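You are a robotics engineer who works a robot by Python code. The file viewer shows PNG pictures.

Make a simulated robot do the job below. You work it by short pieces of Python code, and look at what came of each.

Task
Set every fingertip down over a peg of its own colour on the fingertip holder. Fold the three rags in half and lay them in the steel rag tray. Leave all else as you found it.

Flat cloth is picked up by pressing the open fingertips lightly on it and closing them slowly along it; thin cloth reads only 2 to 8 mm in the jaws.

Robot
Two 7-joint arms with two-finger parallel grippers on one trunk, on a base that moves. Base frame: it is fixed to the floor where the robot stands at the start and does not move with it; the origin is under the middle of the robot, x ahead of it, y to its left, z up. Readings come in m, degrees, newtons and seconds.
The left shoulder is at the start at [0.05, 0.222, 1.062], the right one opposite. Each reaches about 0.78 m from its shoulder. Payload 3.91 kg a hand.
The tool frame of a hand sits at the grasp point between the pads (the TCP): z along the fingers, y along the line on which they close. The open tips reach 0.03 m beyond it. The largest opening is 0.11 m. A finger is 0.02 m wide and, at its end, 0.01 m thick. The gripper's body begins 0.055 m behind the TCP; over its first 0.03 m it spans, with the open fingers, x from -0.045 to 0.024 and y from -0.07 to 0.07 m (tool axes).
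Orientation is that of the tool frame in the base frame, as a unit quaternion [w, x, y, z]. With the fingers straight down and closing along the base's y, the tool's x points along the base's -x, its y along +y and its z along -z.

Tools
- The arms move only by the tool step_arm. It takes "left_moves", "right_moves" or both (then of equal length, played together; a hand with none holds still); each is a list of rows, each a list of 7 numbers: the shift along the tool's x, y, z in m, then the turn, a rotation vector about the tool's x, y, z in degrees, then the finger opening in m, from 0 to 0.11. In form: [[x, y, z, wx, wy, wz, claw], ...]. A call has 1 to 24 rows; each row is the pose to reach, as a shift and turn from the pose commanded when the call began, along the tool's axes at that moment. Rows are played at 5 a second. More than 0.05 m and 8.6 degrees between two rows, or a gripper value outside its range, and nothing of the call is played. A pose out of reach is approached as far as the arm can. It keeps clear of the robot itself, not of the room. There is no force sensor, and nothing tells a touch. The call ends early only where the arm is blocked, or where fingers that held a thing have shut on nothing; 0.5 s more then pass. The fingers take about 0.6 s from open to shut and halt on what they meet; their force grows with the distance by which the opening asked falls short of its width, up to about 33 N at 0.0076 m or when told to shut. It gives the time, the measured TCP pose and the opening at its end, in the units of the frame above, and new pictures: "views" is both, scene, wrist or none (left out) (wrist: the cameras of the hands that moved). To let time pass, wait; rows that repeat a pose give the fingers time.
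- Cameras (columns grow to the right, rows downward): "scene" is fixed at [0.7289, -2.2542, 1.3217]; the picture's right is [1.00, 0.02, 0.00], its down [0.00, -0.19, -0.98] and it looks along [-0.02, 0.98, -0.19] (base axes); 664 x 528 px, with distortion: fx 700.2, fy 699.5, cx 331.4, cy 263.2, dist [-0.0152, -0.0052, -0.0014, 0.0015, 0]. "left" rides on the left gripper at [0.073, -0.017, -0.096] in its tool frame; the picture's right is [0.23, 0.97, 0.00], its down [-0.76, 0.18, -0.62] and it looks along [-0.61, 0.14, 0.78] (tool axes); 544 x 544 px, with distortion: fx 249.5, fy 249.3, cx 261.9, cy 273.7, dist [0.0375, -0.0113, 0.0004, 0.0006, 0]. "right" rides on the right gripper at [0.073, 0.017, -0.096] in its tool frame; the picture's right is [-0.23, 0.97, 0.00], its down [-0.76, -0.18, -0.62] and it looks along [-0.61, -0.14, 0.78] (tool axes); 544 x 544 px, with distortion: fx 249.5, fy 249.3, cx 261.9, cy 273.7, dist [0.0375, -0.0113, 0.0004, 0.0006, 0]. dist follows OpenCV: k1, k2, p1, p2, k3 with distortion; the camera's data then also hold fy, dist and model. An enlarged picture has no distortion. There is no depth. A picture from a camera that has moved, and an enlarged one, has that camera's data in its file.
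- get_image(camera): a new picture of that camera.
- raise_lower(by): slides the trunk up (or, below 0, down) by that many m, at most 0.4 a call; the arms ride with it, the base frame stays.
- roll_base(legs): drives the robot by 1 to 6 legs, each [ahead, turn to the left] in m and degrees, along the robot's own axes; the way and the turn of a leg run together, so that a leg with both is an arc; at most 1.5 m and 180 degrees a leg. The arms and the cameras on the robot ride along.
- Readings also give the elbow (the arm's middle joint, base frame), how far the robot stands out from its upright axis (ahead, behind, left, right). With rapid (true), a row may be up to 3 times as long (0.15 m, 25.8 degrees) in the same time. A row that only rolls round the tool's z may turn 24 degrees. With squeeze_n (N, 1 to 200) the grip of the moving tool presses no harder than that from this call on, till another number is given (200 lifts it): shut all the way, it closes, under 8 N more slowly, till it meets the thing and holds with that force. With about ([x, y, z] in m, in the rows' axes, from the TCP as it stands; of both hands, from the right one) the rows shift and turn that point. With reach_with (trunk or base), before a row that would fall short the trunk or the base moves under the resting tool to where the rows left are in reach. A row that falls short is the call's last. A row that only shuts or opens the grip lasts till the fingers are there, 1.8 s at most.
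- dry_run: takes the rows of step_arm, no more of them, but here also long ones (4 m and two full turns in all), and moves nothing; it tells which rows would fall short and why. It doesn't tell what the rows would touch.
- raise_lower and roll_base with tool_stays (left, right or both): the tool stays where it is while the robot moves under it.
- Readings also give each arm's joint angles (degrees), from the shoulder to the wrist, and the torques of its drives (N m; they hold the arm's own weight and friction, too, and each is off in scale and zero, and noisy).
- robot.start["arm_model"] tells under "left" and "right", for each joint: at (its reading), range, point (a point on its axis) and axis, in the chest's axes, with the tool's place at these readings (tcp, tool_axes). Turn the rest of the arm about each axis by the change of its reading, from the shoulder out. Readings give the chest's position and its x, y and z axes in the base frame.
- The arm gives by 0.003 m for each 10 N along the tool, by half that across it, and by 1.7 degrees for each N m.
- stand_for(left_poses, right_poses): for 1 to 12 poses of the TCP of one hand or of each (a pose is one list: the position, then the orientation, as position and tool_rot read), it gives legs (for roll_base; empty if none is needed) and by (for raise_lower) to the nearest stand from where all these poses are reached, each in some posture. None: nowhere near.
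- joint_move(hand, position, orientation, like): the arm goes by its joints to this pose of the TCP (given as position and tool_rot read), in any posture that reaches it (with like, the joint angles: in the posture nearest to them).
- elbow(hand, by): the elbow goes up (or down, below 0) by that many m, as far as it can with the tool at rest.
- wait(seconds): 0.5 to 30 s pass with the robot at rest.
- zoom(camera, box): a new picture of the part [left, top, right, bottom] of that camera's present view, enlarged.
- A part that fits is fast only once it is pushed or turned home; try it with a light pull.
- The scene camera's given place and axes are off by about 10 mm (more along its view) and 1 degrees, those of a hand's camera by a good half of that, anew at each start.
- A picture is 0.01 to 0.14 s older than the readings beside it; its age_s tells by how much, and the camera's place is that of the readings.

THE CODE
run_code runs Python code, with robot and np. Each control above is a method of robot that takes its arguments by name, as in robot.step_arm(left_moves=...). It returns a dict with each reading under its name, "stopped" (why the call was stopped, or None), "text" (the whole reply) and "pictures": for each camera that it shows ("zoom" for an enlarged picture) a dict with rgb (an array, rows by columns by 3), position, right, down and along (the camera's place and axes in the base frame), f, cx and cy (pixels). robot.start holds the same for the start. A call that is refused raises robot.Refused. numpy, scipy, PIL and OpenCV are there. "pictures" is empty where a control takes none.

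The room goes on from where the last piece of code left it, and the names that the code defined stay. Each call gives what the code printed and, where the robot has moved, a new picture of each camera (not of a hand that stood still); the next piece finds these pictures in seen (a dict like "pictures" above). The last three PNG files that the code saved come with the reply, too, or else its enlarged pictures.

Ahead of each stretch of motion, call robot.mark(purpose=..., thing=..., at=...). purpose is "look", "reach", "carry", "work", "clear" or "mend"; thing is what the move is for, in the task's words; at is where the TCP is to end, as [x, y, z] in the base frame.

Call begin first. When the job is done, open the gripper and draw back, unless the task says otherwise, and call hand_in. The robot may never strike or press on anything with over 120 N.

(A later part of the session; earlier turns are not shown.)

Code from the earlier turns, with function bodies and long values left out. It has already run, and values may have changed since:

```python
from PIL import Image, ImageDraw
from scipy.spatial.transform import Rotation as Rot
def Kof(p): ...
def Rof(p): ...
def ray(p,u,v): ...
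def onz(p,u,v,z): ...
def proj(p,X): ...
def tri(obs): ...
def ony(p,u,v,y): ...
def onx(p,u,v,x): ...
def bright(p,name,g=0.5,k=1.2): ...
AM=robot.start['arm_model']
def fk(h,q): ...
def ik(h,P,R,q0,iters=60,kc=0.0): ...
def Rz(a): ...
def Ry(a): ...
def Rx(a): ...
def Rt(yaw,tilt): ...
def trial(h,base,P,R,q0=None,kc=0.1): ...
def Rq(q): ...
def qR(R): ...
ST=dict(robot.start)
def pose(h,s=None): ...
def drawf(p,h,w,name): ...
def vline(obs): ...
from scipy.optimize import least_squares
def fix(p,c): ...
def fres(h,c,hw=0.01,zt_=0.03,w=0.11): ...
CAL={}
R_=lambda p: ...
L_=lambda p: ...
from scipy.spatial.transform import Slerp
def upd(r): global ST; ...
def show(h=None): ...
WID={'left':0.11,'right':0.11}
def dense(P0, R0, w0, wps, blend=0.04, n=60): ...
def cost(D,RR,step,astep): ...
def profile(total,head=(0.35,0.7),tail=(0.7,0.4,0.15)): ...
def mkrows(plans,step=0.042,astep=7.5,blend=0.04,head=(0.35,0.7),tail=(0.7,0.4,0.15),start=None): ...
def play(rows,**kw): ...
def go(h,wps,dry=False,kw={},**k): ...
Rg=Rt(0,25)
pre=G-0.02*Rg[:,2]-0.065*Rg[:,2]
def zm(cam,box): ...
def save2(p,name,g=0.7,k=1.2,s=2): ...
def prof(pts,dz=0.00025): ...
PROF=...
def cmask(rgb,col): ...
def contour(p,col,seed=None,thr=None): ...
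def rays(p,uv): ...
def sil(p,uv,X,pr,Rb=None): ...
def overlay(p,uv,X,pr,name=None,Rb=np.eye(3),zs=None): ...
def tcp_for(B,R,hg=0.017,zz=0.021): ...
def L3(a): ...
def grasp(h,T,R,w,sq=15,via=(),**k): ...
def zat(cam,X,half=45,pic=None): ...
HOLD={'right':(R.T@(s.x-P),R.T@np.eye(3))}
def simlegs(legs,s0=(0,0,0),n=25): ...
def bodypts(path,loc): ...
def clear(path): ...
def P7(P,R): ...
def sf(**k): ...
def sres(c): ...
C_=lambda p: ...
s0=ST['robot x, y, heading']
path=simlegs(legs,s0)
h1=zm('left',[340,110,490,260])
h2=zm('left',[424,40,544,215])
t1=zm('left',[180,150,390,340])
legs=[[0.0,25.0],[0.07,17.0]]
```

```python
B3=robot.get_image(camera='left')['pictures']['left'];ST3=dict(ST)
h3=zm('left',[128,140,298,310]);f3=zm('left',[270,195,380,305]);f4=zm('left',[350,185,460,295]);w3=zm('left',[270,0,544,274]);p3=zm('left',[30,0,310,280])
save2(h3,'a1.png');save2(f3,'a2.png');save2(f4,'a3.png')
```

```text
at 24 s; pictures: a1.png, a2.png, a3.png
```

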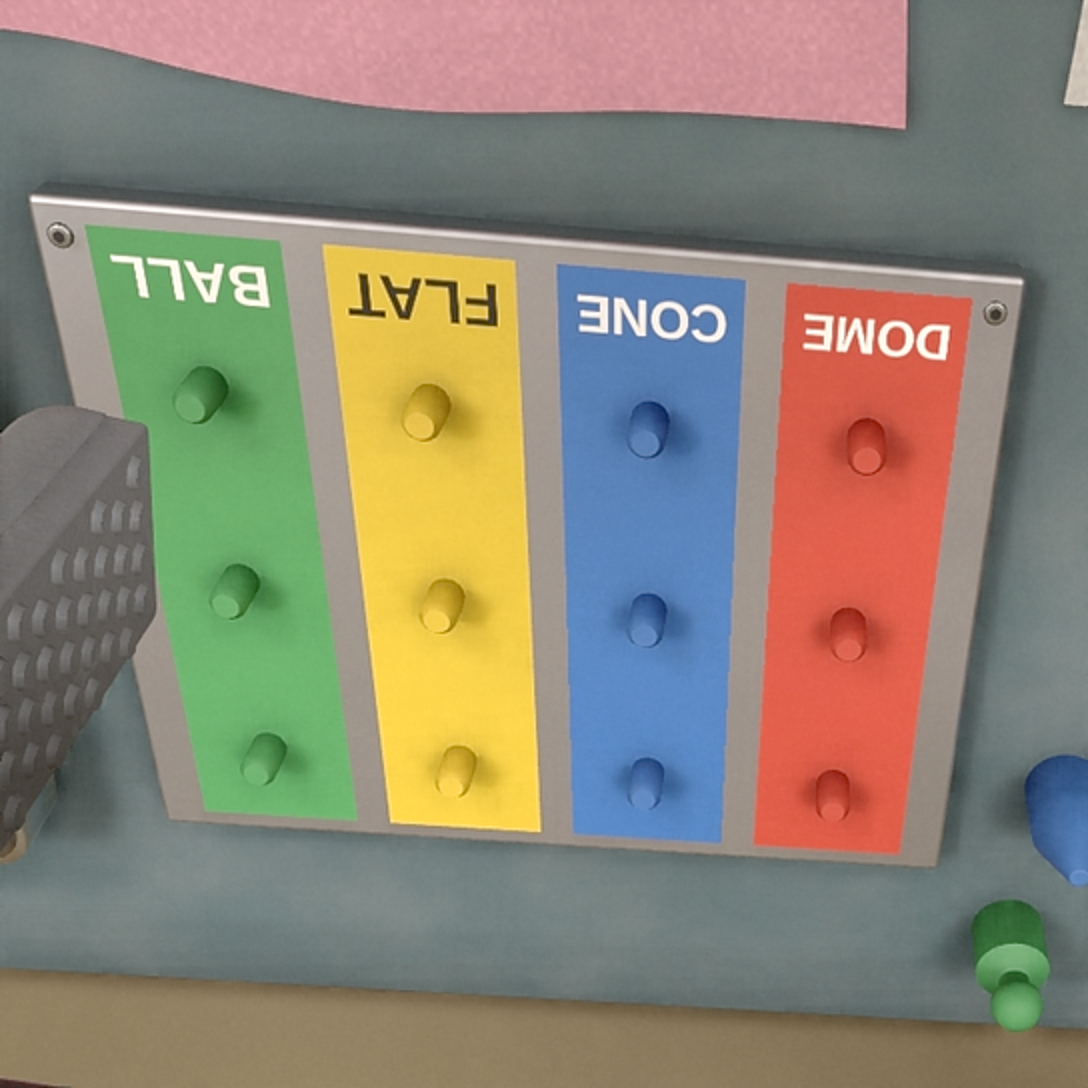

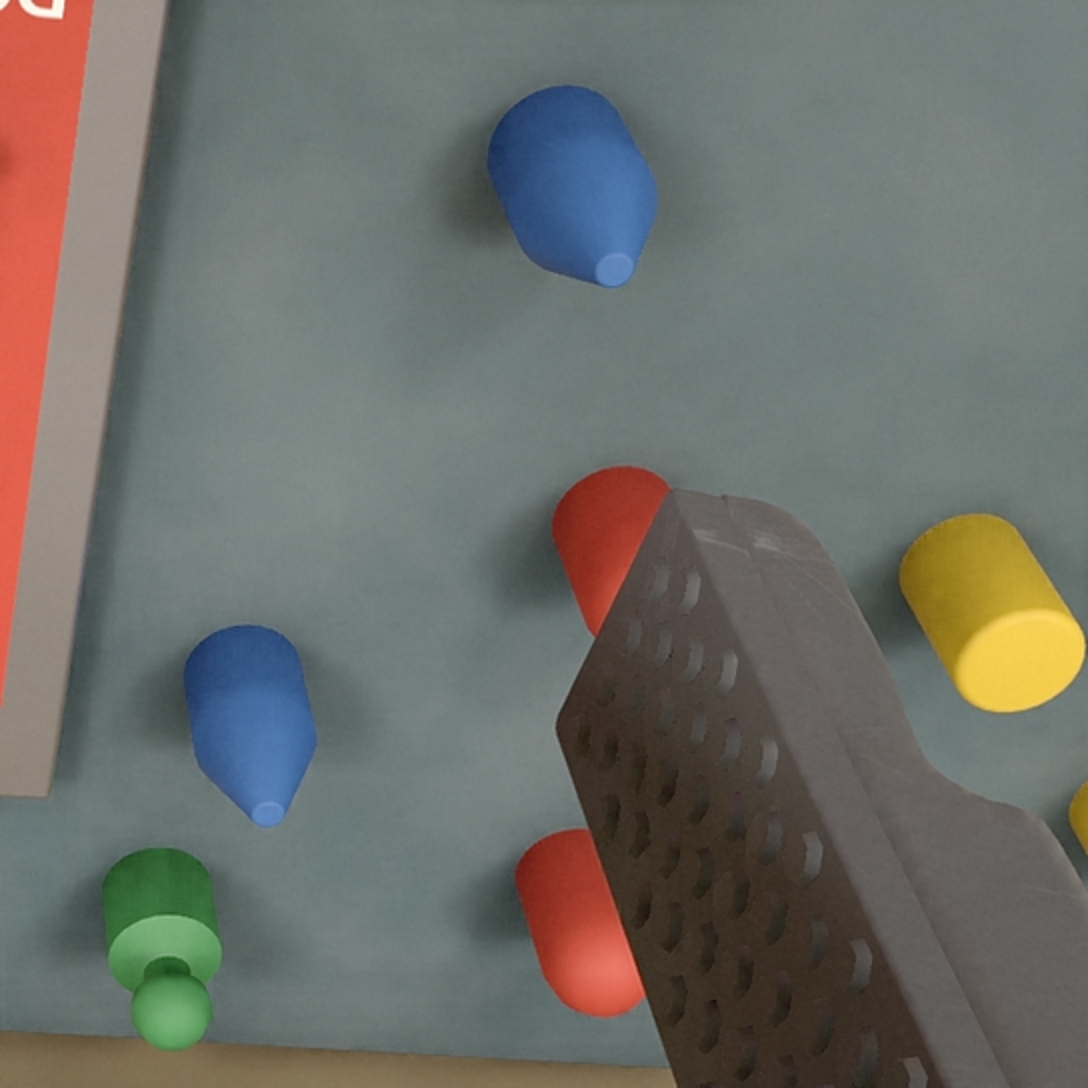

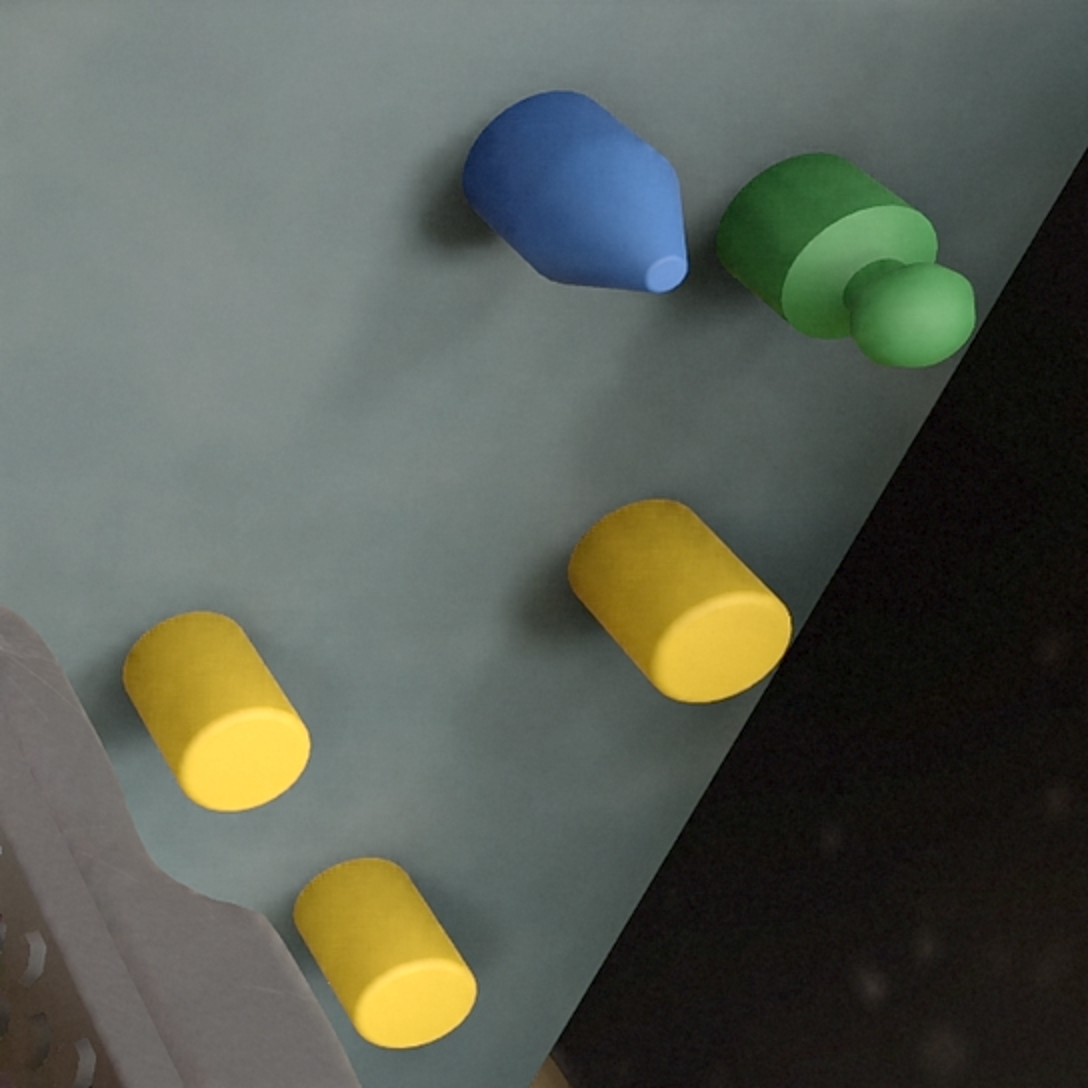

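```python
U2=lambda uv:(uv[0]/2-0.25,uv[1]/2-0.25)
OBS=[] # (name, camera, picture, (u,v))
def addobs(cam,p,d,two=True):
    for n,uv in d.items(): OBS.append((n,cam,p,U2(uv) if two else uv))
addobs('left',h3,dict(g0=(197,402),g1=(231,598),g2=(261,767),y0=(423,422),y1=(439,615),y2=(453,780),b0=(648,441),b1=(647,631),b2=(645,793),r0=(867,459),r1=(848,646),r2=(832,807),
  Sg00=(86,226),Sg01=(280,241),Sg10=(205,811),Sg11=(357,820),Sy00=(323,245),Sy01=(515,261),Sy10=(390,823),Sy11=(541,832),Sb00=(557,265),Sb01=(746,280),Sb10=(573,833),Sb11=(721,842),Sr00=(787,284),Sr01=(973,298),Sr10=(754,844),Sr11=(899,853)))
addobs('left',h1,dict(g0=(338,548),g1=(427,746),g2=(505,916),y0=(614,378),y1=(688,597),y2=(751,788),b0=(926,185),b1=(982,432),b2=(1028,645),
  Sg00=(140,444),Sg01=(356,304),Sg10=(423,1008),Sg11=(605,914),Sy00=(402,270),Sy01=(643,109),Sy10=(648,892),Sy11=(849,789),Sb00=(701,71),Sb10=(897,765)))
addobs('left',h2,dict(r0=(925,397),r1=(953,637),r2=(973,844),Sb01=(660,326),Sb11=(785,987),Sr00=(716,288),Sr01=(985,111),Sr10=(832,963),Sr11=(1044,854)))
for n in sorted(set(o[0] for o in OBS)):
    X,e=tri([(fix(p,CAL[c]),*uv) for m,c,p,uv in OBS if m==n]);print(n,X,round(e[0]*1000,2))
FT={}
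for n,p,col,seed in[('b2',f3,'blue',(570,180)),('b3',f3,'blue',(250,720)),('g2',f3,'green',(160,930)),('r1',f3,'red',(600,530)),('r2',f3,'red',(570,900)),('y2',f4,'yellow',(215,710)),('y3',f4,'yellow',(385,950)),('y1',f4,'yellow',(680,600)),('b1',f4,'blue',(570,190)),('g1',f4,'green',(820,250))]:
    c=contour(p,col,seed=U2(seed));X0=onz(L_(p),*U2(seed),0.82)
    s=least_squares(lambda X:sil(L_(p),c,np.r_[X,0.80],PROF[col])/0.0004,X0[:2],loss='cauchy',x_scale=0.001)
    s3=least_squares(lambda X:sil(L_(p),c,X,PROF[col])/0.0004,np.r_[s.x,0.8],loss='cauchy',x_scale=0.001)
    FT[n]=(col,np.r_[s.x,0.80]);print(n,s.x,round(np.median(abs(s.fun)),2),s3.x)
print('wall',onz(L_(h3),*U2((0,968)),0.8),onz(L_(h3),*U2((1088,1029)),0.8),'left edge',onz(L_(f4),*U2((1088,147)),0.8),onz(L_(f4),*U2((552,1050)),0.8))
```

```text
Sb00 [ 0.7811 -0.125   0.8071] 0.25
Sb01 [ 0.7811 -0.0788  0.8069] 0.17
Sb10 [ 0.9574 -0.1256  0.8077] 0.32
Sb11 [ 0.958  -0.0794  0.8067] 0.4
Sg00 [ 0.7803 -0.2371  0.8083] 0.45
Sg01 [ 0.7805 -0.1913  0.8086] 0.02
Sg10 [ 0.956  -0.2377  0.8094] 0.63
Sg11 [ 0.9571 -0.1921  0.808 ] 0.54
Sr00 [ 0.7811 -0.0686  0.807 ] 0.31
Sr01 [ 0.7813 -0.0224  0.8066] 0.1
Sr10 [ 0.9576 -0.069   0.8072] 0.39
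Sr11 [ 0.9581 -0.0231  0.8066] 0.35
Sy00 [ 0.7809 -0.1815  0.807 ] 0.23
Sy01 [ 0.7811 -0.1353  0.8067] 0.22
Sy10 [ 0.9571 -0.1819  0.8082] 0.68
Sy11 [ 0.9583 -0.1357  0.8068] 0.51
b0 [ 0.8195 -0.1016  0.8204] 0.17
b1 [ 0.8754 -0.1017  0.8206] 0.27
b2 [ 0.9311 -0.1021  0.8207] 0.36
g0 [ 0.8189 -0.214   0.8202] 0.63
g1 [ 0.8747 -0.2143  0.8204] 0.72
g2 [ 0.9306 -0.2142  0.8204] 0.25
r0 [ 0.8195 -0.0457  0.8214] 0.26
r1 [ 0.8745 -0.0462  0.8224] 0.18
r2 [ 0.9306 -0.0464  0.8219] 0.06
y0 [ 0.8192 -0.158   0.8205] 0.37
y1 [ 0.8748 -0.1583  0.8207] 0.29
y2 [ 0.931  -0.1586  0.8203] 0.25
b2 [0.8169 0.0624] 0.36 [0.8153 0.0613 0.8035]
b3 [0.9334 0.0261] 0.4 [0.9304 0.0251 0.8042]
g2 [0.9923 0.0168] 1.04 [0.9838 0.0148 0.8097]
r1 [0.8799 0.084 ] 7.94 [0.9187 0.1081 0.7536]
r2 [0.9801 0.1057] 0.54 [0.9804 0.1059 0.7996]
y2 [0.8955 0.1627] 0.44 [0.8981 0.1651 0.7961]
y3 [0.9518 0.219 ] 0.3 [0.9529 0.22   0.7986]
y1 [0.8646 0.2396] 0.35 [0.8632 0.2377 0.8025]
b1 [0.7908 0.1875] 0.56 [0.789  0.1845 0.8048]
g1 [0.7975 0.2356] 0.95 [0.793  0.2268 0.8119]
wall [ 1.038  -0.3228  0.8   ] [1.0378 0.0523 0.8   ] left edge [0.781  0.2799 0.8   ] [0.9897 0.2799 0.8   ]
at 24 s; pictures: none, as the robot has not moved
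```

```python
QD=[('left',[126.5,51.0,-100.1,115.5,-61.6,97.0,-115.8]),('right',[114.4,49.6,-92.1,117.2,-68.7,97.0,-111.7]),('right',[98.3,59.3,-100.0,96.6,-101.8,67.0,-139.7]),('right',[91.4,56.0,-101.9,92.4,-107.0,60.0,-137.2]),('right',[92.1,55.9,-102.9,92.4,-106.6,59.6,-137.1])]
def swivel(h,q):
    p,R,pts,axs=fk(h,q);S,E,W=pts[1],pts[3],pts[5];a=(W-S)/np.linalg.norm(W-S);e=(E-S)-a*((E-S)@a);up=np.array([0,0,1])-a*a[2];up/=np.linalg.norm(up)
    return np.degrees(np.arcsin(e@up/np.linalg.norm(e)))
for h,q in QD:
    p,R,pts,axs=fk(h,q);J=np.vstack([np.cross(axs,p-pts).T,axs.T]);n=np.linalg.svd(J)[2][-1];n*=np.sign(n[0]);rg=np.array(AM[h]['range']);mid=rg.mean(1);hw=(rg[:,1]-rg[:,0])/2;x=(np.array(q)-mid)/hw
    print(h,round(swivel(h,q),1),n,[round(float(v),3) for v in(n@x,n@(x/hw)*100,n@(x**3/hw)*100,n@(x*hw)/100)])
# min-norm tracking from the start to the first pre-grasp, for comparison
q=np.array(AM['right']['at']);P0,R0=pose('right',robot.start)
for t in np.linspace(0,1,20):
    q,e,pts=ik('right',P0+(pre-P0)*t-[0,0,1.0624],Slerp([0,1],Rot.from_matrix([R0,Rg]))(t).as_matrix(),q,10)
print(q,swivel('right',q))
```

```text
left 9.0 [ 0.5755 -0.0645 -0.6918 -0.      0.2046 -0.3334 -0.1817] [0.607, 0.418, 0.123, 0.889]
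right 4.5 [ 0.5808 -0.0137 -0.6848  0.0001  0.2069 -0.3614 -0.142 ] [0.439, 0.29, 0.012, 0.661]
right 5.0 [ 0.5542 -0.0498 -0.7413  0.0001  0.2292 -0.2898  0.0658] [0.359, 0.265, 0.083, 0.48]
right 8.2 [ 0.5333 -0.0627 -0.7438  0.0002  0.2388 -0.3004  0.1061] [0.301, 0.226, 0.077, 0.39]
right 8.7 [ 0.5319 -0.0682 -0.7433  0.0002  0.2401 -0.3022  0.1045] [0.31, 0.233, 0.084, 0.403]
[  98.6495   59.3437 -100.5872   96.9099 -102.0812   66.7851 -139.1643] 5.355365416673848
at 24 s; pictures: none, as the robot has not moved
```

```python
FT['r1']=('red',np.array([0.892,0.092,0.80]))
ZH=0.8072
PEG={c+str(i):np.array([0.8192+0.0558*i,y-0.0002*i,ZH]) for c,y in zip('gybr',(-0.214,-0.158,-0.1017,-0.0458)) for i in range(3)}
def chest(): return np.array(ST['chest position']),np.array(ST['chest axes'],float)
print(chest())
def boxd(X,lo,hi): return np.linalg.norm(np.maximum(np.maximum(np.array(lo)-X,X-np.array(hi)),0),axis=-1)
def armclear(h,pts,P,R):
    t=np.linspace(0,1,12)[:,None];S,E,W=pts[1],pts[3],pts[5]
    ua=S+(E-S)*t;fa=E+(W-E)*t;wr=W+(P-0.09*R[:,2]-W)*t
    hb=np.array([[x,y,z] for x in(-0.024,0.024) for y in(-0.072,0.072) for z in(-0.055,-0.11)]+[[-0.046,y,z] for y in(-0.025,0.025) for z in(-0.055,-0.11)]+[[0.095,y,z] for y in(-0.04,0.04) for z in(-0.085,-0.12)])@R.T+P
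    A=np.vstack([ua,fa,wr,hb]);rad=np.r_[[0.06]*12,np.linspace(0.055,0.04,12),[0.042]*12,[0]*len(hb)]
    return (boxd(A,[0.44,0.325,0],[1.1,1.0,1.125])-rad).min(),(1.038-A[:,0]-rad).min()
def track(h,q,P0,R0,wps,base=None,n=14):
    if base is None: C=np.array(ST['chest position']);B=Rz(ST['robot x, y, heading'][2])
    else: C=np.array([base[0],base[1],base[3]]);B=Rz(base[2])
    D,RR,W,ts=dense(P0,R0,0.04,wps,0.04,n);cl=[];em=0;rg=np.array(AM[h]['range']);jm=999
    for P,R in zip(D,RR.as_matrix()):
        q,e,pts=ik(h,B.T@(P-C),B.T@R,q,12);pts=pts@B.T+C;cl.append(armclear(h,pts,P,R));em=max(em,e);jm=min(jm,np.min(np.minimum(q-rg[:,0],rg[:,1]-q)))
    return q,pts,np.min(cl,0),em,jm
def setelbow(h,q,dz):
    p0,R0,pts,_=fk(h,q);z0=pts[3][2]
    for i in range(200):
        p,R,pts,axs=fk(h,q)
        if (pts[3][2]-z0-dz)*np.sign(dz)>=0:break
        J=np.vstack([np.cross(axs,p-pts).T,axs.T]);n=np.linalg.svd(J)[2][-1]
        n*=np.sign(fk(h,q+n)[2][3][2]-pts[3][2])*np.sign(dz);q=ik(h,p0,R0,q+n,5)[0]
    return q
SEQ=[('b2','b2',0),('b3','b1',0),('y2','y2',15),('r1','r1',5),('g2','g1',0),('r2','r2',5),('y3','y1',20),('b1','b0',15),('y1','y0',25),('g1','g0',30)]
def simseq(dz,cz,tilt=25):
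    q=np.array(ST['left_joint angles']);q=setelbow('left',q,dz) if dz else q
    P,R=pose('left');base=(*ST['robot x, y, heading'],cz);P=P+[0,0,cz-ST['chest position'][2]]
    for n,pg,yaw in SEQ:
        R1=Rt(yaw,tilt);T=tcp_for(FT[n][1],R1);up=np.array([0,0,0.06])
        q,pts,cl,e,jm=track('left',q,P,R,[(T+up,R1,.04),(T,R1,.04)],base,6)
        R2=Rt(-10,tilt);T2=tcp_for(PEG[pg],R2)
        q2,pts2,cl2,e2,jm2=track('left',q,T,R1,[(T+up,R1,.04),(T2+up,R2,.04),(T2,R2,.04),(T2+up,R2,.04)],base,6)
        print(n,np.round(q),pts[3],np.minimum(cl,cl2),round(max(e,e2),4),round(min(jm,jm2)))
        q=q2;P,R=T2+up,R2
for dz,cz in[(0,1.1325),(0.08,1.1325),(0.12,1.1325)]:
    print(dz,cz);simseq(dz,cz)
```

```text
(array([ 0.3437, -0.209 ,  1.1325]), array([[ 0.9902, -0.1398, -0.0001],
       [ 0.1398,  0.9902, -0.0002],
       [ 0.0001,  0.0002,  1.    ]]))
0 1.1325
b2 [  96.   74. -124.  119. -128.   54. -111.] [0.5661 0.2667 1.1326] [-0.0061  0.0934] 0.0001 17
b3 [  93.   53. -118.   92. -113.   49. -120.] [0.6509 0.1998 1.1338] [0.0612 0.0934] 0.0001 29
y2 [  97.   71. -122.   95. -114.   49. -119.] [0.5794 0.2592 1.1352] [0.003  0.0934] 0.0001 25
r1 [  97.   66. -122.  101. -117.   49. -118.] [0.6011 0.2449 1.1375] [0.0178 0.0934] 0.0001 25
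g2 [  91.   43. -117.   74. -102.   47. -131.] [0.6812 0.1585 1.1267] [0.068  0.0362] 0.0001 30
r2 [  92.   53. -119.   75. -100.   44. -136.] [0.6507 0.2    1.1308] [0.0599 0.0462] 0.0001 28
y3 [  94.   63. -122.   73.  -99.   45. -133.] [0.6119 0.2368 1.1325] [0.0237 0.0687] 0.0001 25
b1 [ 107.   93. -132.  116. -126.   53. -119.] [0.4739 0.2972 1.1199] [-0.0338  0.1492] 0.0001 15
y1 [ 105.   79. -132.   94. -114.   48. -119.] [0.5379 0.2797 1.1379] [-0.0172  0.1523] 0.0001 15
g1 [ 112.   92. -136.  110. -125.   57. -110.] [0.4759 0.2969 1.1197] [-0.0335  0.205 ] 0.0001 11
0.08 1.1325
b2 [ 114.   68. -146.  119. -128.   47. -104.] [0.5834 0.2542 1.1685] [0.0212 0.0934] 0.0001 1
b3 [ 105.   47. -138.   92. -107.   39. -115.] [0.6643 0.1783 1.1749] [0.094  0.0934] 0.0001 9
y2 [ 113.   65. -146.   95. -110.   41. -115.] [0.5957 0.2457 1.1708] [0.0301 0.0934] 0.0001 1
r1 [ 112.   59. -144.  101. -113.   40. -112.] [0.6183 0.2271 1.1778] [0.0508 0.0934] 0.0001 3
g2 [ 100.   38. -135.   74.  -92.   38. -130.] [0.6908 0.1388 1.1612] [0.1129 0.0362] 0.0001 10
r2 [ 103.   48. -139.   75.  -89.   35. -135.] [0.6634 0.1817 1.1645] [0.0871 0.0462] 0.0001 8
y3 [ 106.   58. -144.   73.  -89.   36. -132.] [0.6273 0.2215 1.1641] [0.0419 0.0687] 0.0001 2
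b1 [ 122.   94. -146.  116. -126.   54. -120.] [0.4713 0.2973 1.1143] [-0.0334  0.1492] 0.0001 1
y1 [ 116.   77. -146.   94. -112.   45. -117.] [0.5452 0.2759 1.1529] [-0.0091  0.1523] 0.0001 1
g1 [ 123.   93. -146.  110. -125.   57. -111.] [0.4743 0.2969 1.1161] [-0.0331  0.205 ] 0.0001 1
0.12 1.1325
b2 [ 114.   68. -146.  119. -128.   47. -104.] [0.5834 0.2542 1.1685] [0.0212 0.0934] 0.0011 1
b3 [ 105.   47. -138.   92. -107.   39. -115.] [0.6643 0.1783 1.1749] [0.094  0.0934] 0.0001 9
y2 [ 113.   65. -146.   95. -110.   41. -115.] [0.5957 0.2457 1.1708] [0.0301 0.0934] 0.0001 1
r1 [ 112.   59. -144.  101. -113.   40. -112.] [0.6183 0.2271 1.1778] [0.0508 0.0934] 0.0001 3
g2 [ 100.   38. -135.   74.  -92.   38. -130.] [0.6908 0.1388 1.1612] [0.1129 0.0362] 0.0001 10
r2 [ 103.   48. -139.   75.  -89.   35. -135.] [0.6634 0.1817 1.1645] [0.0871 0.0462] 0.0001 8
y3 [ 106.   58. -144.   73.  -89.   36. -132.] [0.6273 0.2215 1.1641] [0.0419 0.0687] 0.0001 2
b1 [ 122.   94. -146.  116. -126.   54. -120.] [0.4713 0.2973 1.1143] [-0.0334  0.1492] 0.0001 1
y1 [ 116.   77. -146.   94. -112.   45. -117.] [0.5452 0.2759 1.1529] [-0.0091  0.1523] 0.0001 1
g1 [ 123.   93. -146.  110. -125.   57. -111.] [0.4743 0.2969 1.1161] [-0.0331  0.205 ] 0.0001 1
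at 24 s; pictures: none, as the robot has not moved
```

```python
for dz,cz in[(-0.12,1.1325),(-0.16,1.1325),(-0.2,1.1325),(-0.16,1.19)]:
    print(dz,cz);simseq(dz,cz)
```

```text
-0.12 1.1325
b2 [  62.   76.  -84.  119. -130.   61. -118.] [0.5477 0.2724 1.0909] [-0.012   0.0934] 0.0003 1
b3 [  66.   56.  -81.   92. -123.   63. -129.] [0.6288 0.2107 1.0617] [0.0503 0.0934] 0.0001 36
y2 [  63.   73.  -81.   95. -120.   58. -126.] [0.5618 0.2651 1.0877] [-0.0037  0.0934] 0.0001 35
r1 [  63.   68.  -81.  101. -123.   60. -126.] [0.5798 0.2532 1.0782] [0.0083 0.0934] 0.0001 33
g2 [  69.   45.  -79.   74. -120.   62. -139.] [0.6621 0.1689 1.0546] [0.0521 0.0362] 0.0001 31
r2 [  67.   55.  -78.   75. -116.   59. -142.] [0.6308 0.2094 1.0638] [0.0499 0.0462] 0.0001 29
y3 [  65.   65.  -78.   73. -114.   57. -138.] [0.593  0.2441 1.0763] [0.0148 0.0687] 0.0001 33
b1 [  59.   92.  -86.  116. -125.   52. -118.] [0.4782 0.2967 1.1289] [-0.0316  0.1492] 0.0001 17
y1 [  60.   82.  -80.   94. -118.   55. -123.] [0.5241 0.2835 1.1043] [-0.0219  0.1523] 0.0001 22
g1 [  58.   92.  -83.  110. -124.   55. -109.] [0.4799 0.2964 1.1286] [-0.0313  0.205 ] 0.0001 18
-0.16 1.1325
b2 [  62.   76.  -84.  119. -130.   61. -118.] [0.5477 0.2724 1.0909] [-0.012   0.0934] 0.0003 1
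b3 [  66.   56.  -81.   92. -123.   63. -129.] [0.6288 0.2107 1.0617] [0.0503 0.0934] 0.0001 36
y2 [  63.   73.  -81.   95. -120.   58. -126.] [0.5618 0.2651 1.0877] [-0.0037  0.0934] 0.0001 35
r1 [  63.   68.  -81.  101. -123.   60. -126.] [0.5798 0.2532 1.0782] [0.0083 0.0934] 0.0001 33
g2 [  69.   45.  -79.   74. -120.   62. -139.] [0.6621 0.1689 1.0546] [0.0521 0.0362] 0.0001 31
r2 [  67.   55.  -78.   75. -116.   59. -142.] [0.6308 0.2094 1.0638] [0.0499 0.0462] 0.0001 29
y3 [  65.   65.  -78.   73. -114.   57. -138.] [0.593  0.2441 1.0763] [0.0148 0.0687] 0.0001 33
b1 [  59.   92.  -86.  116. -125.   52. -118.] [0.4782 0.2967 1.1289] [-0.0316  0.1492] 0.0001 17
y1 [  60.   82.  -80.   94. -118.   55. -123.] [0.5241 0.2835 1.1043] [-0.0219  0.1523] 0.0001 22
g1 [  58.   92.  -83.  110. -124.   55. -109.] [0.4799 0.2964 1.1286] [-0.0313  0.205 ] 0.0001 18
-0.2 1.1325
b2 [  62.   76.  -84.  119. -130.   61. -118.] [0.5477 0.2724 1.0909] [-0.012   0.0934] 0.0003 1
b3 [  66.   56.  -81.   92. -123.   63. -129.] [0.6288 0.2107 1.0617] [0.0503 0.0934] 0.0001 36
y2 [  63.   73.  -81.   95. -120.   58. -126.] [0.5618 0.2651 1.0877] [-0.0037  0.0934] 0.0001 35
r1 [  63.   68.  -81.  101. -123.   60. -126.] [0.5798 0.2532 1.0782] [0.0083 0.0934] 0.0001 33
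g2 [  69.   45.  -79.   74. -120.   62. -139.] [0.6621 0.1689 1.0546] [0.0521 0.0362] 0.0001 31
r2 [  67.   55.  -78.   75. -116.   59. -142.] [0.6308 0.2094 1.0638] [0.0499 0.0462] 0.0001 29
y3 [  65.   65.  -78.   73. -114.   57. -138.] [0.593  0.2441 1.0763] [0.0148 0.0687] 0.0001 33
b1 [  59.   92.  -86.  116. -125.   52. -118.] [0.4782 0.2967 1.1289] [-0.0316  0.1492] 0.0001 17
y1 [  60.   82.  -80.   94. -118.   55. -123.] [0.5241 0.2835 1.1043] [-0.0219  0.1523] 0.0001 22
g1 [  58.   92.  -83.  110. -124.   55. -109.] [0.4799 0.2964 1.1286] [-0.0313  0.205 ] 0.0001 18
-0.16 1.19
b2 [  56.   72.  -88.  113. -138.   54. -114.] [0.5583 0.2633 1.1278] [-0.0023  0.0934] 0.0003 1
b3 [  62.   52.  -84.   86. -127.   56. -128.] [0.6317 0.1994 1.0985] [0.0576 0.0934] 0.0001 30
y2 [  58.   69.  -84.   89. -124.   51. -123.] [0.5724 0.2552 1.1257] [0.0047 0.0934] 0.0001 34
r1 [  59.   65.  -84.   95. -128.   53. -124.] [0.5876 0.2431 1.1162] [0.0156 0.0934] 0.0001 32
g2 [  64.   42.  -82.   67. -121.   54. -139.] [0.6635 0.155  1.0909] [0.0567 0.0362] 0.0001 28
r2 [  63.   52.  -81.   68. -117.   51. -142.] [0.6361 0.196  1.1011] [0.0569 0.0462] 0.0001 30
y3 [  60.   61.  -81.   66. -114.   49. -137.] [0.6026 0.2314 1.1136] [0.0222 0.0687] 0.0001 29
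b1 [  54.   86.  -90.  110. -134.   45. -111.] [0.4999 0.2912 1.1674] [-0.0058  0.1492] 0.0001 21
y1 [  56.   77.  -84.   89. -122.   47. -120.] [0.5395 0.2751 1.1434] [-0.007   0.1523] 0.0001 24
g1 [  53.   86.  -87.  104. -131.   48. -103.] [0.5007 0.291  1.1668] [-0.0061  0.205 ] 0.0001 22
at 24 s; pictures: none, as the robot has not moved
```

```python
SEQ=[('b3','b2',0),('g2','g1',0),('r2','r2',5),('r1','r1',5),('b2','b1',0),('y2','y2',15),('y3','y1',20),('b1','b0',20),('y1','y0',25),('g1','g0',35)]
def simseq(dz,cz,at=0,tilt=25):
    q=np.array(ST['left_joint angles'])
    P,R=pose('left');base=(0.3437,-0.209,-8.04,cz);P=P+[0,0,cz-ST['chest position'][2]]
    for i,(n,pg,yaw) in enumerate(SEQ):
        R1=Rt(yaw,tilt);T=tcp_for(FT[n][1],R1);up=np.array([0,0,0.06])
        q,pts,cl0,e0,jm0=track('left',q,P,R,[(T+up,R1,.04)],base,6)
        if i==at: q=setelbow('left',q,dz)
        q,pts,cl,e,jm=track('left',q,T+up,R1,[(T,R1,.04)],base,3)
        R2=Rt(-10,tilt);T2=tcp_for(PEG[pg],R2)
        q2,pts2,cl2,e2,jm2=track('left',q,T,R1,[(T+up,R1,.04),(T2+up,R2,.04),(T2,R2,.04),(T2+up,R2,.04)],base,6)
        print(n,np.round(q),pts[3],np.min([cl,cl2,cl0],0),round(max(e,e2,e0),4),round(min(jm,jm2,jm0)),'|',pts2[3],np.round(q2))
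        q=q2;P,R=T2+up,R2
for dz,cz in[(-0.16,1.1325),(-0.21,1.1325),(-0.21,1.18)]:
    print(dz,cz);simseq(dz,cz)
```

```text
-0.16 1.1325
b3 [  40.   45.  -40.   91. -138.   79. -143.] [0.6037 0.182  0.9739] [0.0568 0.0932] 0.0001 18 | [0.6577 0.1148 0.9834] [  52.   31.  -46.   93. -139.   91. -142.]
g2 [  49.   36.  -42.   73. -139.   76. -151.] [0.643  0.1393 0.9814] [0.1205 0.0362] 0.0001 15 | [0.6709 0.0433 0.9694] [  53.   17.  -53.   97. -147.   99. -128.]
r2 [  45.   45.  -37.   74. -135.   74. -154.] [0.6157 0.1818 0.9885] [0.077  0.0462] 0.0001 16 | [0.6383 0.1528 0.9873] [  49.   39.  -42.   95. -135.   89. -147.]
r1 [  29.   57.  -33.  100. -134.   76. -139.] [0.5556 0.2319 0.9917] [0.0283 0.0934] 0.0001 23 | [0.6125 0.179  0.9809] [  43.   45.  -40.  110. -134.   92. -140.]
b2 [  18.   66.  -31.  119. -135.   74. -131.] [0.5175 0.2603 1.0115] [-0.0004  0.1492] 0.0001 19 | [0.6367 0.1364 0.9702] [  47.   35.  -44.  108. -139.   96. -135.]
y2 [  26.   61.  -28.   95. -132.   74. -138.] [0.5412 0.2465 1.004 ] [0.0124 0.0934] 0.0001 19 | [0.6728 0.0705 0.9814] [  55.   23.  -48.   89. -143.   93. -139.]
y3 [  38.   54.  -30.   72. -133.   72. -149.] [0.5812 0.2204 1.    ] [0.0373 0.0687] 0.0001 16 | [0.6564 0.0903 0.9661] [  50.   26.  -49.  103. -143.   99. -132.]
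b1 [  -9.   91.  -17.  116. -127.   54. -111.] [0.4844 0.2962 1.1285] [-0.031   0.1492] 0.0038 1 | [0.6656 0.1326 1.2519] [ -58.  145.   39.  121. -113.   47.  -90.]
y1 [ -53.  111.   16.   94. -107.   37. -113.] [0.5639 0.2624 1.1852] [0.0232 0.1523] 0.0741 1 | [0.6802 0.1228 1.2294] [ -65.  146.   52.  116. -112.   56.  -88.]
g1 [ -48.   90.   24.  109. -125.   58. -103.] [0.4852 0.296  1.1253] [-0.0336  0.205 ] 0.1403 1 | [0.68   0.1219 1.2311] [ -65.  146.   58.  112. -110.   59.  -85.]
-0.21 1.1325
b3 [  31.   33.  -20.   91. -150.   87. -155.] [0.5916 0.1385 0.9254] [0.0568 0.0932] 0.0001 11 | [0.6432 0.0736 0.9422] [  44.   21.  -30.   93. -151.   99. -153.]
g2 [  42.   27.  -24.   73. -151.   82. -160.] [0.6351 0.105  0.9471] [0.1566 0.0362] 0.0001 2 | [0.6436 0.0054 0.9303] [  44.    9.  -39.   97. -160.  105. -140.]
r2 [  38.   35.  -17.   74. -148.   81. -163.] [0.6126 0.1456 0.9495] [0.1142 0.0462] 0.0001 4 | [0.6285 0.1092 0.9422] [  41.   28.  -24.   95. -147.   98. -157.]
r1 [  19.   41.  -10.  100. -147.   88. -153.] [0.5443 0.1804 0.924 ] [0.08   0.0934] 0.0001 13 | [0.5992 0.1298 0.9261] [  33.   32.  -23.  110. -146.  102. -152.]
b2 [   5.   43.   -6.  119. -146.   90. -150.] [0.4903 0.1985 0.9161] [0.0619 0.1492] 0.0001 10 | [0.6187 0.093  0.9245] [  37.   25.  -30.  108. -151.  104. -147.]
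y2 [  18.   45.   -5.   95. -146.   85. -151.] [0.5362 0.198  0.9354] [0.0598 0.0934] 0.0001 8 | [0.6565 0.0369 0.9481] [  47.   15.  -35.   89. -155.   98. -148.]
y3 [  32.   44.  -10.   72. -146.   80. -158.] [0.5835 0.1872 0.9591] [0.0419 0.0687] 0.0001 7 | [0.6353 0.0533 0.9275] [  41.   17.  -36.  103. -155.  105. -142.]
b1 [ -11.   47.   15.  116. -144.   87. -144.] [0.4367 0.2262 0.9338] [0.026  0.1492] 0.0001 7 | [0.5993 0.1176 0.9193] [  33.   29.  -32.  121. -149.  108. -138.]
y1 [   8.   53.    3.   94. -141.   82. -146.] [0.5014 0.2325 0.9569] [0.0222 0.1523] 0.0001 5 | [0.6209 0.0737 0.9192] [  38.   21.  -40.  116. -153.  110. -134.]
g1 [  -9.   52.   15.  109. -144.   87. -132.] [0.4469 0.2398 0.9512] [0.0132 0.205 ] 0.0001 4 | [0.64   0.0326 0.9285] [  43.   14.  -47.  109. -155.  109. -129.]
-0.21 1.18
b3 [  27.   31.  -20.   86. -153.   80. -157.] [0.5794 0.1296 0.9583] [0.0763 0.0932] 0.0001 7 | [0.6252 0.0707 0.9698] [  39.   20.  -29.   90. -155.   92. -154.]
g2 [  39.   25.  -23.   68. -154.   75. -162.] [0.6266 0.0951 0.9806] [0.1627 0.0362] 0.0003 1 | [0.6308 0.0174 0.9651] [  40.   11.  -43.   94. -161.   98. -139.]
r2 [  36.   36.  -22.   69. -146.   72. -162.] [0.6071 0.1466 0.9923] [0.1086 0.0462] 0.0001 3 | [0.6151 0.12   0.9822] [  37.   30.  -29.   93. -147.   89. -156.]
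r1 [  17.   43.  -17.   95. -146.   78. -150.] [0.5362 0.1886 0.9741] [0.0676 0.0934] 0.0001 14 | [0.5829 0.144  0.9697] [  29.   34.  -27.  107. -147.   93. -150.]
b2 [   3.   47.  -14.  114. -147.   79. -145.] [0.4836 0.2131 0.9757] [0.0428 0.1492] 0.0001 9 | [0.6029 0.1057 0.9637] [  33.   27.  -33.  105. -152.   96. -145.]
y2 [  16.   46.  -12.   90. -145.   76. -148.] [0.529  0.2042 0.9851] [0.05   0.0934] 0.0001 7 | [0.6445 0.0452 0.983 ] [  44.   16.  -38.   86. -155.   91. -147.]
y3 [  31.   44.  -15.   67. -145.   71. -156.] [0.5794 0.1865 1.0021] [0.0419 0.0687] 0.0001 5 | [0.6203 0.0646 0.9635] [  37.   19.  -39.  101. -156.   97. -141.]
b1 [ -15.   54.    6.  111. -143.   74. -137.] [0.4327 0.2473 1.0075] [0.0048 0.1492] 0.0001 8 | [0.5807 0.1315 0.9603] [  28.   32.  -36.  118. -151.   99. -137.]
y1 [   7.   55.   -6.   89. -140.   71. -142.] [0.4976 0.2396 1.0123] [0.0123 0.1523] 0.0001 5 | [0.6026 0.0864 0.9555] [  33.   24.  -43.  113. -156.  101. -133.]
g1 [ -13.   58.    5.  105. -143.   75. -124.] [0.4452 0.2565 1.0224] [-0.0038  0.205 ] 0.0001 3 | [0.6228 0.0432 0.9608] [  39.   16.  -50.  107. -158.  102. -128.]
at 24 s; pictures: none, as the robot has not moved
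```

```python
SEQ=[('b3','b2',0),('g2','g1',0),('r2','r2',5),('r1','r1',5),('b2','b1',0),('y2','y2',15),('y3','y1',20),('b1','b0',20),('y1','y0',30),('g1','g0',35)]
for dz,cz,tl in[(0,1.19,25),(0,1.235,25),(0,1.235,18)]:
    print(dz,cz,tl);simseq(dz,cz,at=-1,tilt=tl)
```

```text
0 1.19 25
b3 [  85.   49. -119.   85. -117.   43. -117.] [0.6598 0.1852 1.1632] [0.0809 0.0932] 0.0001 18 | [0.6937 0.1321 1.1904] [  92.   37. -115.   90. -112.   52. -117.]
g2 [  82.   39. -115.   66. -104.   41. -132.] [0.6852 0.1429 1.1496] [0.1146 0.0362] 0.0001 31 | [0.7177 0.0577 1.1884] [  91.   22. -114.   93. -117.   60.  -99.]
r2 [  84.   49. -118.   67. -101.   38. -136.] [0.6596 0.1844 1.1573] [0.0783 0.0462] 0.0001 28 | [0.6729 0.1688 1.1964] [  94.   45. -118.   92. -111.   49. -123.]
r1 [  88.   61. -123.   94. -122.   42. -113.] [0.6174 0.2308 1.1736] [0.0452 0.0934] 0.0001 24 | [0.6542 0.1939 1.1991] [  95.   51. -119.  107. -120.   52. -113.]
b2 [  88.   68. -126.  113. -137.   46. -102.] [0.5883 0.2527 1.1746] [0.0275 0.1492] 0.0001 21 | [0.6825 0.1532 1.1977] [  94.   41. -118.  104. -120.   55. -106.]
y2 [  89.   65. -125.   89. -118.   40. -114.] [0.5995 0.245  1.1761] [0.0345 0.0934] 0.0001 22 | [0.7111 0.086  1.1918] [  92.   27. -115.   85. -111.   53. -113.]
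y3 [  85.   58. -121.   66.  -99.   37. -132.] [0.6267 0.2215 1.1633] [0.0419 0.0687] 0.0001 26 | [0.7047 0.1056 1.1973] [  94.   31. -117.  100. -118.   57. -101.]
b1 [  95.   83. -133.  110. -135.   45. -100.] [0.5161 0.2877 1.1809] [0.0026 0.1492] 0.0001 14 | [0.675  0.1649 1.2062] [  97.   44. -122.  117. -127.   59.  -94.]
y1 [  94.   72. -131.   88. -118.   41. -106.] [0.569  0.2648 1.1837] [0.0239 0.1463] 0.0001 16 | [0.7014 0.1132 1.206 ] [  96.   33. -120.  112. -124.   61.  -89.]
g1 [  99.   82. -136.  103. -131.   47.  -93.] [0.5192 0.2868 1.1836] [0.0036 0.205 ] 0.0001 11 | [0.7171 0.0587 1.2058] [  95.   22. -118.  106. -121.   62.  -86.]
0 1.235 25
b3 [  79.   45. -120.   79. -120.   37. -115.] [0.6669 0.1701 1.1847] [0.1031 0.0932] 0.0001 18 | [0.6974 0.1218 1.2123] [  87.   35. -116.   86. -116.   48. -115.]
g2 [  77.   35. -116.   59. -104.   36. -133.] [0.6884 0.1254 1.1678] [0.1341 0.0362] 0.0001 30 | [0.7178 0.0491 1.2063] [  86.   20. -115.   89. -122.   57.  -97.]
r2 [  78.   44. -119.   60.  -99.   32. -137.] [0.6674 0.1669 1.177 ] [0.1014 0.0462] 0.0001 26 | [0.6799 0.1573 1.2217] [  89.   42. -120.   88. -114.   44. -120.]
r1 [  82.   56. -124.   88. -127.   36. -108.] [0.6308 0.2162 1.1985] [0.0713 0.0934] 0.0001 23 | [0.6626 0.1832 1.2242] [  90.   48. -121.  102. -125.   48. -109.]
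b2 [  81.   63. -126.  106. -144.   42.  -96.] [0.6043 0.2393 1.2   ] [0.0539 0.1492] 0.0001 20 | [0.6877 0.1432 1.2193] [  89.   39. -119.  100. -125.   51. -103.]
y2 [  82.   61. -126.   82. -121.   34. -109.] [0.6155 0.2306 1.2018] [0.0617 0.0934] 0.0001 21 | [0.713  0.0756 1.2121] [  87.   25. -117.   81. -115.   49. -111.]
y3 [  77.   53. -121.   58.  -96.   31. -134.] [0.6388 0.2047 1.183 ] [0.0419 0.0687] 0.0001 24 | [0.7076 0.0957 1.2174] [  88.   29. -119.   96. -124.   54.  -98.]
b1 [  86.   77. -134.  104. -142.   38.  -90.] [0.5456 0.2759 1.216 ] [0.0362 0.1492] 0.0001 13 | [0.6815 0.1549 1.2262] [  91.   42. -124.  113. -133.   55.  -91.]
y1 [  86.   67. -132.   82. -120.   34. -100.] [0.5906 0.2506 1.2119] [0.0282 0.1463] 0.0001 15 | [0.705  0.1043 1.2229] [  90.   31. -122.  108. -130.   58.  -86.]
g1 [  89.   76. -136.   97. -136.   40.  -84.] [0.5489 0.2746 1.2189] [0.0325 0.205 ] 0.0001 11 | [0.7185 0.0511 1.2198] [  89.   20. -120.  102. -127.   60.  -84.]
0 1.235 18
b3 [  80.   43. -118.   73. -104.   42. -129.] [0.674  0.1593 1.1846] [0.1127 0.0827] 0.0001 18 | [0.7027 0.109  1.2136] [  87.   32. -115.   79. -103.   51. -126.]
g2 [  75.   32. -112.   50.  -91.   44. -147.] [0.694  0.1082 1.1614] [0.147  0.0255] 0.0001 25 | [0.7197 0.0391 1.2134] [  87.   18. -116.   84. -109.   57. -106.]
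r2 [  76.   41. -114.   51.  -87.   41. -152.] [0.6748 0.152  1.1689] [0.1106 0.0356] 0.0001 20 | [0.6869 0.145  1.2216] [  89.   40. -118.   82. -102.   48. -132.]
r1 [  83.   54. -124.   83. -109.   39. -123.] [0.6396 0.2076 1.2007] [0.0797 0.0829] 0.0001 23 | [0.6704 0.1725 1.2288] [  91.   46. -121.   97. -112.   50. -119.]
b2 [  84.   61. -127.  103. -127.   42. -108.] [0.6143 0.2322 1.2064] [0.0635 0.1387] 0.0001 20 | [0.6931 0.1329 1.2248] [  90.   37. -119.   95. -112.   53. -113.]
y2 [  82.   58. -124.   77. -103.   38. -126.] [0.624  0.2231 1.2017] [0.0675 0.0829] 0.0001 23 | [0.7158 0.0632 1.213 ] [  87.   23. -116.   74. -102.   52. -122.]
y3 [  75.   50. -116.   49.  -82.   40. -149.] [0.6476 0.1921 1.1736] [0.0386 0.0586] 0.0001 23 | [0.7109 0.086  1.2232] [  90.   27. -118.   90. -110.   54. -108.]
b1 [  89.   75. -134.  100. -124.   39. -105.] [0.5537 0.2724 1.22  ] [0.0401 0.1387] 0.0001 13 | [0.6863 0.1466 1.2348] [  93.   40. -124.  108. -120.   54. -100.]
y1 [  86.   65. -131.   76. -101.   36. -118.] [0.5983 0.2452 1.2122] [0.0234 0.1379] 0.0001 16 | [0.7078 0.0969 1.2324] [  92.   29. -122.  104. -117.   56.  -95.]
g1 [  91.   75. -137.   93. -118.   39.  -99.] [0.5548 0.272  1.2228] [0.0308 0.1945] 0.0001 10 | [0.7197 0.0451 1.2288] [  91.   19. -120.   97. -114.   58.  -93.]
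at 24 s; pictures: none, as the robot has not moved
```

```python
UP=np.array([0,0,1.])
def pregrasp(B,R): return tcp_for(B,R)-0.045*R[:,2]+0.012*UP
def preplace(h,pg,R,gap=0.028): return PEG[pg]+gap*UP-R@HOLD[h][0]
RR1=Rt(12,25);TR=preplace('right','g2',RR1)
RL1=Rt(0,25);TL=pregrasp(FT['b3'][1],RL1)
plans={'right':[(TR+[-0.008,-0.035,0.035],RR1,0.0),(TR,RR1,0.0)],'left':[(TL+[-0.03,-0.01,0.05],RL1,0.05),(TL,RL1,0.044)]}
WID['right']=0.0
rows=mkrows(plans);print(len(rows['left_moves']),robot.dry_run(**rows)['text'])
print(track('right',np.array(ST['right_joint angles']),*pose('right'),plans['right']))
robot.mark(purpose='carry',thing='green fingertip',at=L3(TR))
r=play(rows);show();print(TR,TL)
```

```text
13 every row is in reach
(array([  84.5247,   -2.6878, -100.522 ,   57.8591, -107.7316,   60.2781, -132.5682]), array([[ 0.3707, -0.3723,  1.1325],
       [ 0.3615, -0.4361,  1.1325],
       [ 0.45  , -0.4446,  1.124 ],
       [ 0.6579, -0.4449,  1.1006],
       [ 0.7286, -0.3851,  1.0823],
       [ 0.8447, -0.2323,  1.043 ],
       [ 0.8674, -0.2275,  0.9931]]), array([0.4705, 0.0916]), np.float64(4.312340983364621e-05), np.float64(20.312207448304715))
left [0.9056, 0.0269, 0.8886] [0.216, -0.001, 0.976, -0.001] w 0.0429 q [98.2, 57.9, -114.5, 99.7, -110.8, 56.9, -121.4] elb [0.629, 0.22, 1.149]
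right [0.9233, -0.2156, 0.8701] [0.216, -0.105, 0.97, 0.023] w 0.0229 q [84.2, -2.4, -100.2, 58.1, -108.3, 60.3, -132.7] elb [0.659, -0.446, 1.1]
t 26.9 base [0.3458, -0.21, -8.2] chest [0.3438, -0.2092, 1.133] stopped None
[ 0.9232 -0.2156  0.8707] [0.9055 0.0261 0.8888]
at 27 s; pictures: scene, right, left
```

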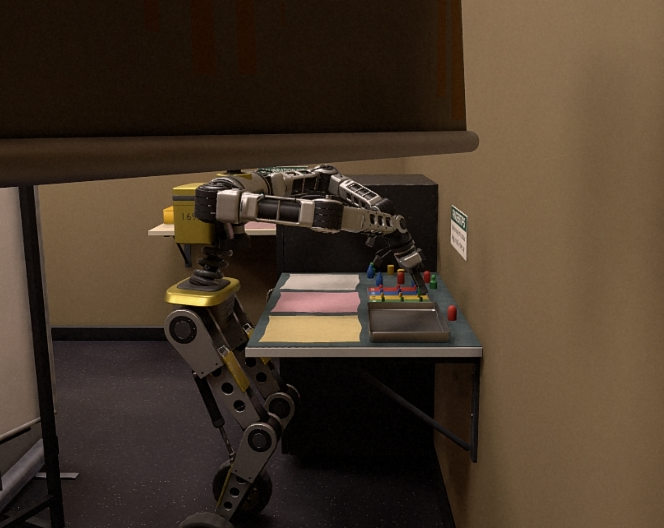

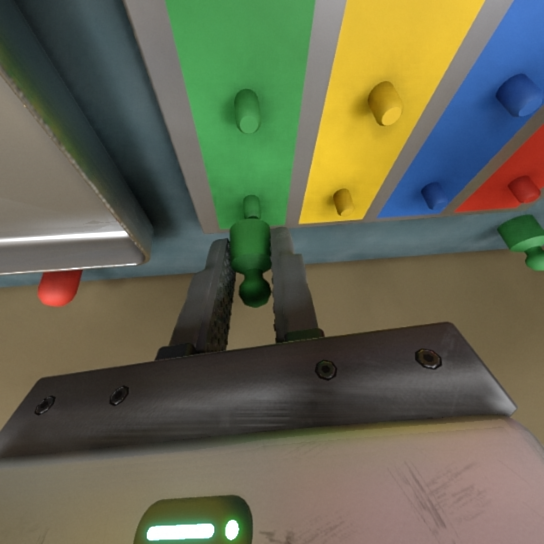

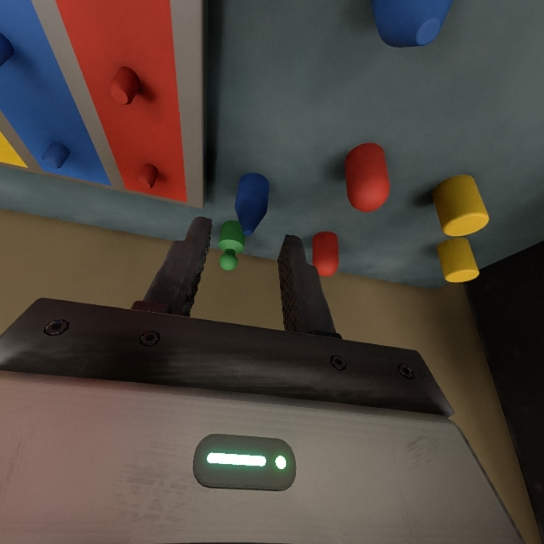

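```python
PEGP=prof([(0,5),(11,5),(14,3)])
def circ(X,r,z=0,n=40,Rb=np.eye(3)):
    th=np.linspace(0,2*np.pi,n);return np.c_[r*np.cos(th),r*np.sin(th),z+0*th]@Rb.T+X
def drawpegs(p,cam,name,extra=(),s=2):
    q=fix(p,CAL[cam]);im=save2(p,name,s=s);d=ImageDraw.Draw(im)
    def pl(X,col):
        if ((X-q['position'])@q['along']).min()>0.02: d.line([tuple(a) for a in (proj(q,X)+0.5)*s-0.5],fill=col)
    for n,X in PEG.items(): pl(circ(X,0.005),(255,255,255));pl(circ(X,0.003,0.014),(255,255,255))
    for X in extra: pl(X,(255,0,255))
    im.save(name)
def held(h):
    P,R=pose(h);return P+R@HOLD[h][0],R@HOLD[h][1]
k1=zm('right',[200,180,390,370]);k2=zm('right',[210,70,420,280])
Bh,Rh=held('right')
k3=zm('right',[205,175,305,275])
drawpegs(k2,'right','a1.png');drawpegs(k3,'right','a2.png',[circ(Bh,0.012,Rb=Rh),circ(Bh,0.012,0.022,Rb=Rh)])
k4=zm('left',[20,50,220,250]);drawpegs(k4,'left','a3.png')
def fit_tip(cam,col,X0,free=False,half=None,name=None,pic=None):
    pic=pic or robot.get_image(camera=cam)['pictures'][cam];q=fix(pic,CAL[cam]);dep=(np.array(X0)+0.02*UP-q['position'])@q['along']
    p=zat(cam,np.array(X0)+0.02*UP,half or int(np.clip(0.034*250/dep,45,90)),pic);q=fix(p,CAL[cam])
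    c=contour(p,col,seed=proj(q,np.array(X0)+0.016*UP))
    s=least_squares(lambda X:sil(q,c,np.r_[X,X0[2]],PROF[col])/0.0004,X0[:2],loss='soft_l1',x_scale=0.001)
    s=least_squares(lambda X:sil(q,c,np.r_[X,X0[2]],PROF[col])/0.0004,s.x,loss='cauchy',x_scale=0.001)
    s3=least_squares(lambda X:sil(q,c,X,PROF[col])/0.0004,np.r_[s.x,X0[2]],loss='cauchy',x_scale=0.001)
    X=s3.x if free else np.r_[s.x,X0[2]]
    if name: overlay(q,c,X,PROF[col],name)
    print(' fit',col,'at z0',s.x,round(np.median(abs(s.fun)),2),'free',s3.x,round(np.median(abs(s3.fun)),2),'prior',X0)
    return X,p,c
pl=robot.get_image(camera='left')['pictures']['left'];V1={}
for n in['b3','g2','r1','r2','y2']: V1[n]=fit_tip('left',FT[n][0],FT[n][1],pic=pl)
X3,_,_=fit_tip('right','red',np.array([1.002,-0.37,0.80]))
```

```text
fit blue at z0 [0.9332 0.0275] 0.47 free [0.9322 0.0274 0.801 ] 0.42 prior [0.9334 0.0261 0.8   ]
 fit green at z0 [0.9917 0.0183] 0.28 free [0.9916 0.0183 0.8001] 0.28 prior [0.9923 0.0168 0.8   ]
 fit red at z0 [0.8909 0.093 ] 0.34 free [0.8918 0.0938 0.7987] 0.21 prior [0.892 0.092 0.8  ]
 fit red at z0 [0.98   0.1067] 0.3 free [0.9806 0.107  0.7995] 0.28 prior [0.9801 0.1057 0.8   ]
 fit yellow at z0 [0.8961 0.1635] 0.5 free [0.8978 0.166  0.7974] 0.11 prior [0.8955 0.1627 0.8   ]
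 fit red at z0 [ 1.0031 -0.3688] 0.32 free [ 1.0033 -0.3689  0.7999] 0.33 prior [ 1.002 -0.37   0.8  ]
at 27 s; pictures: a1.png, a2.png, a3.png
```

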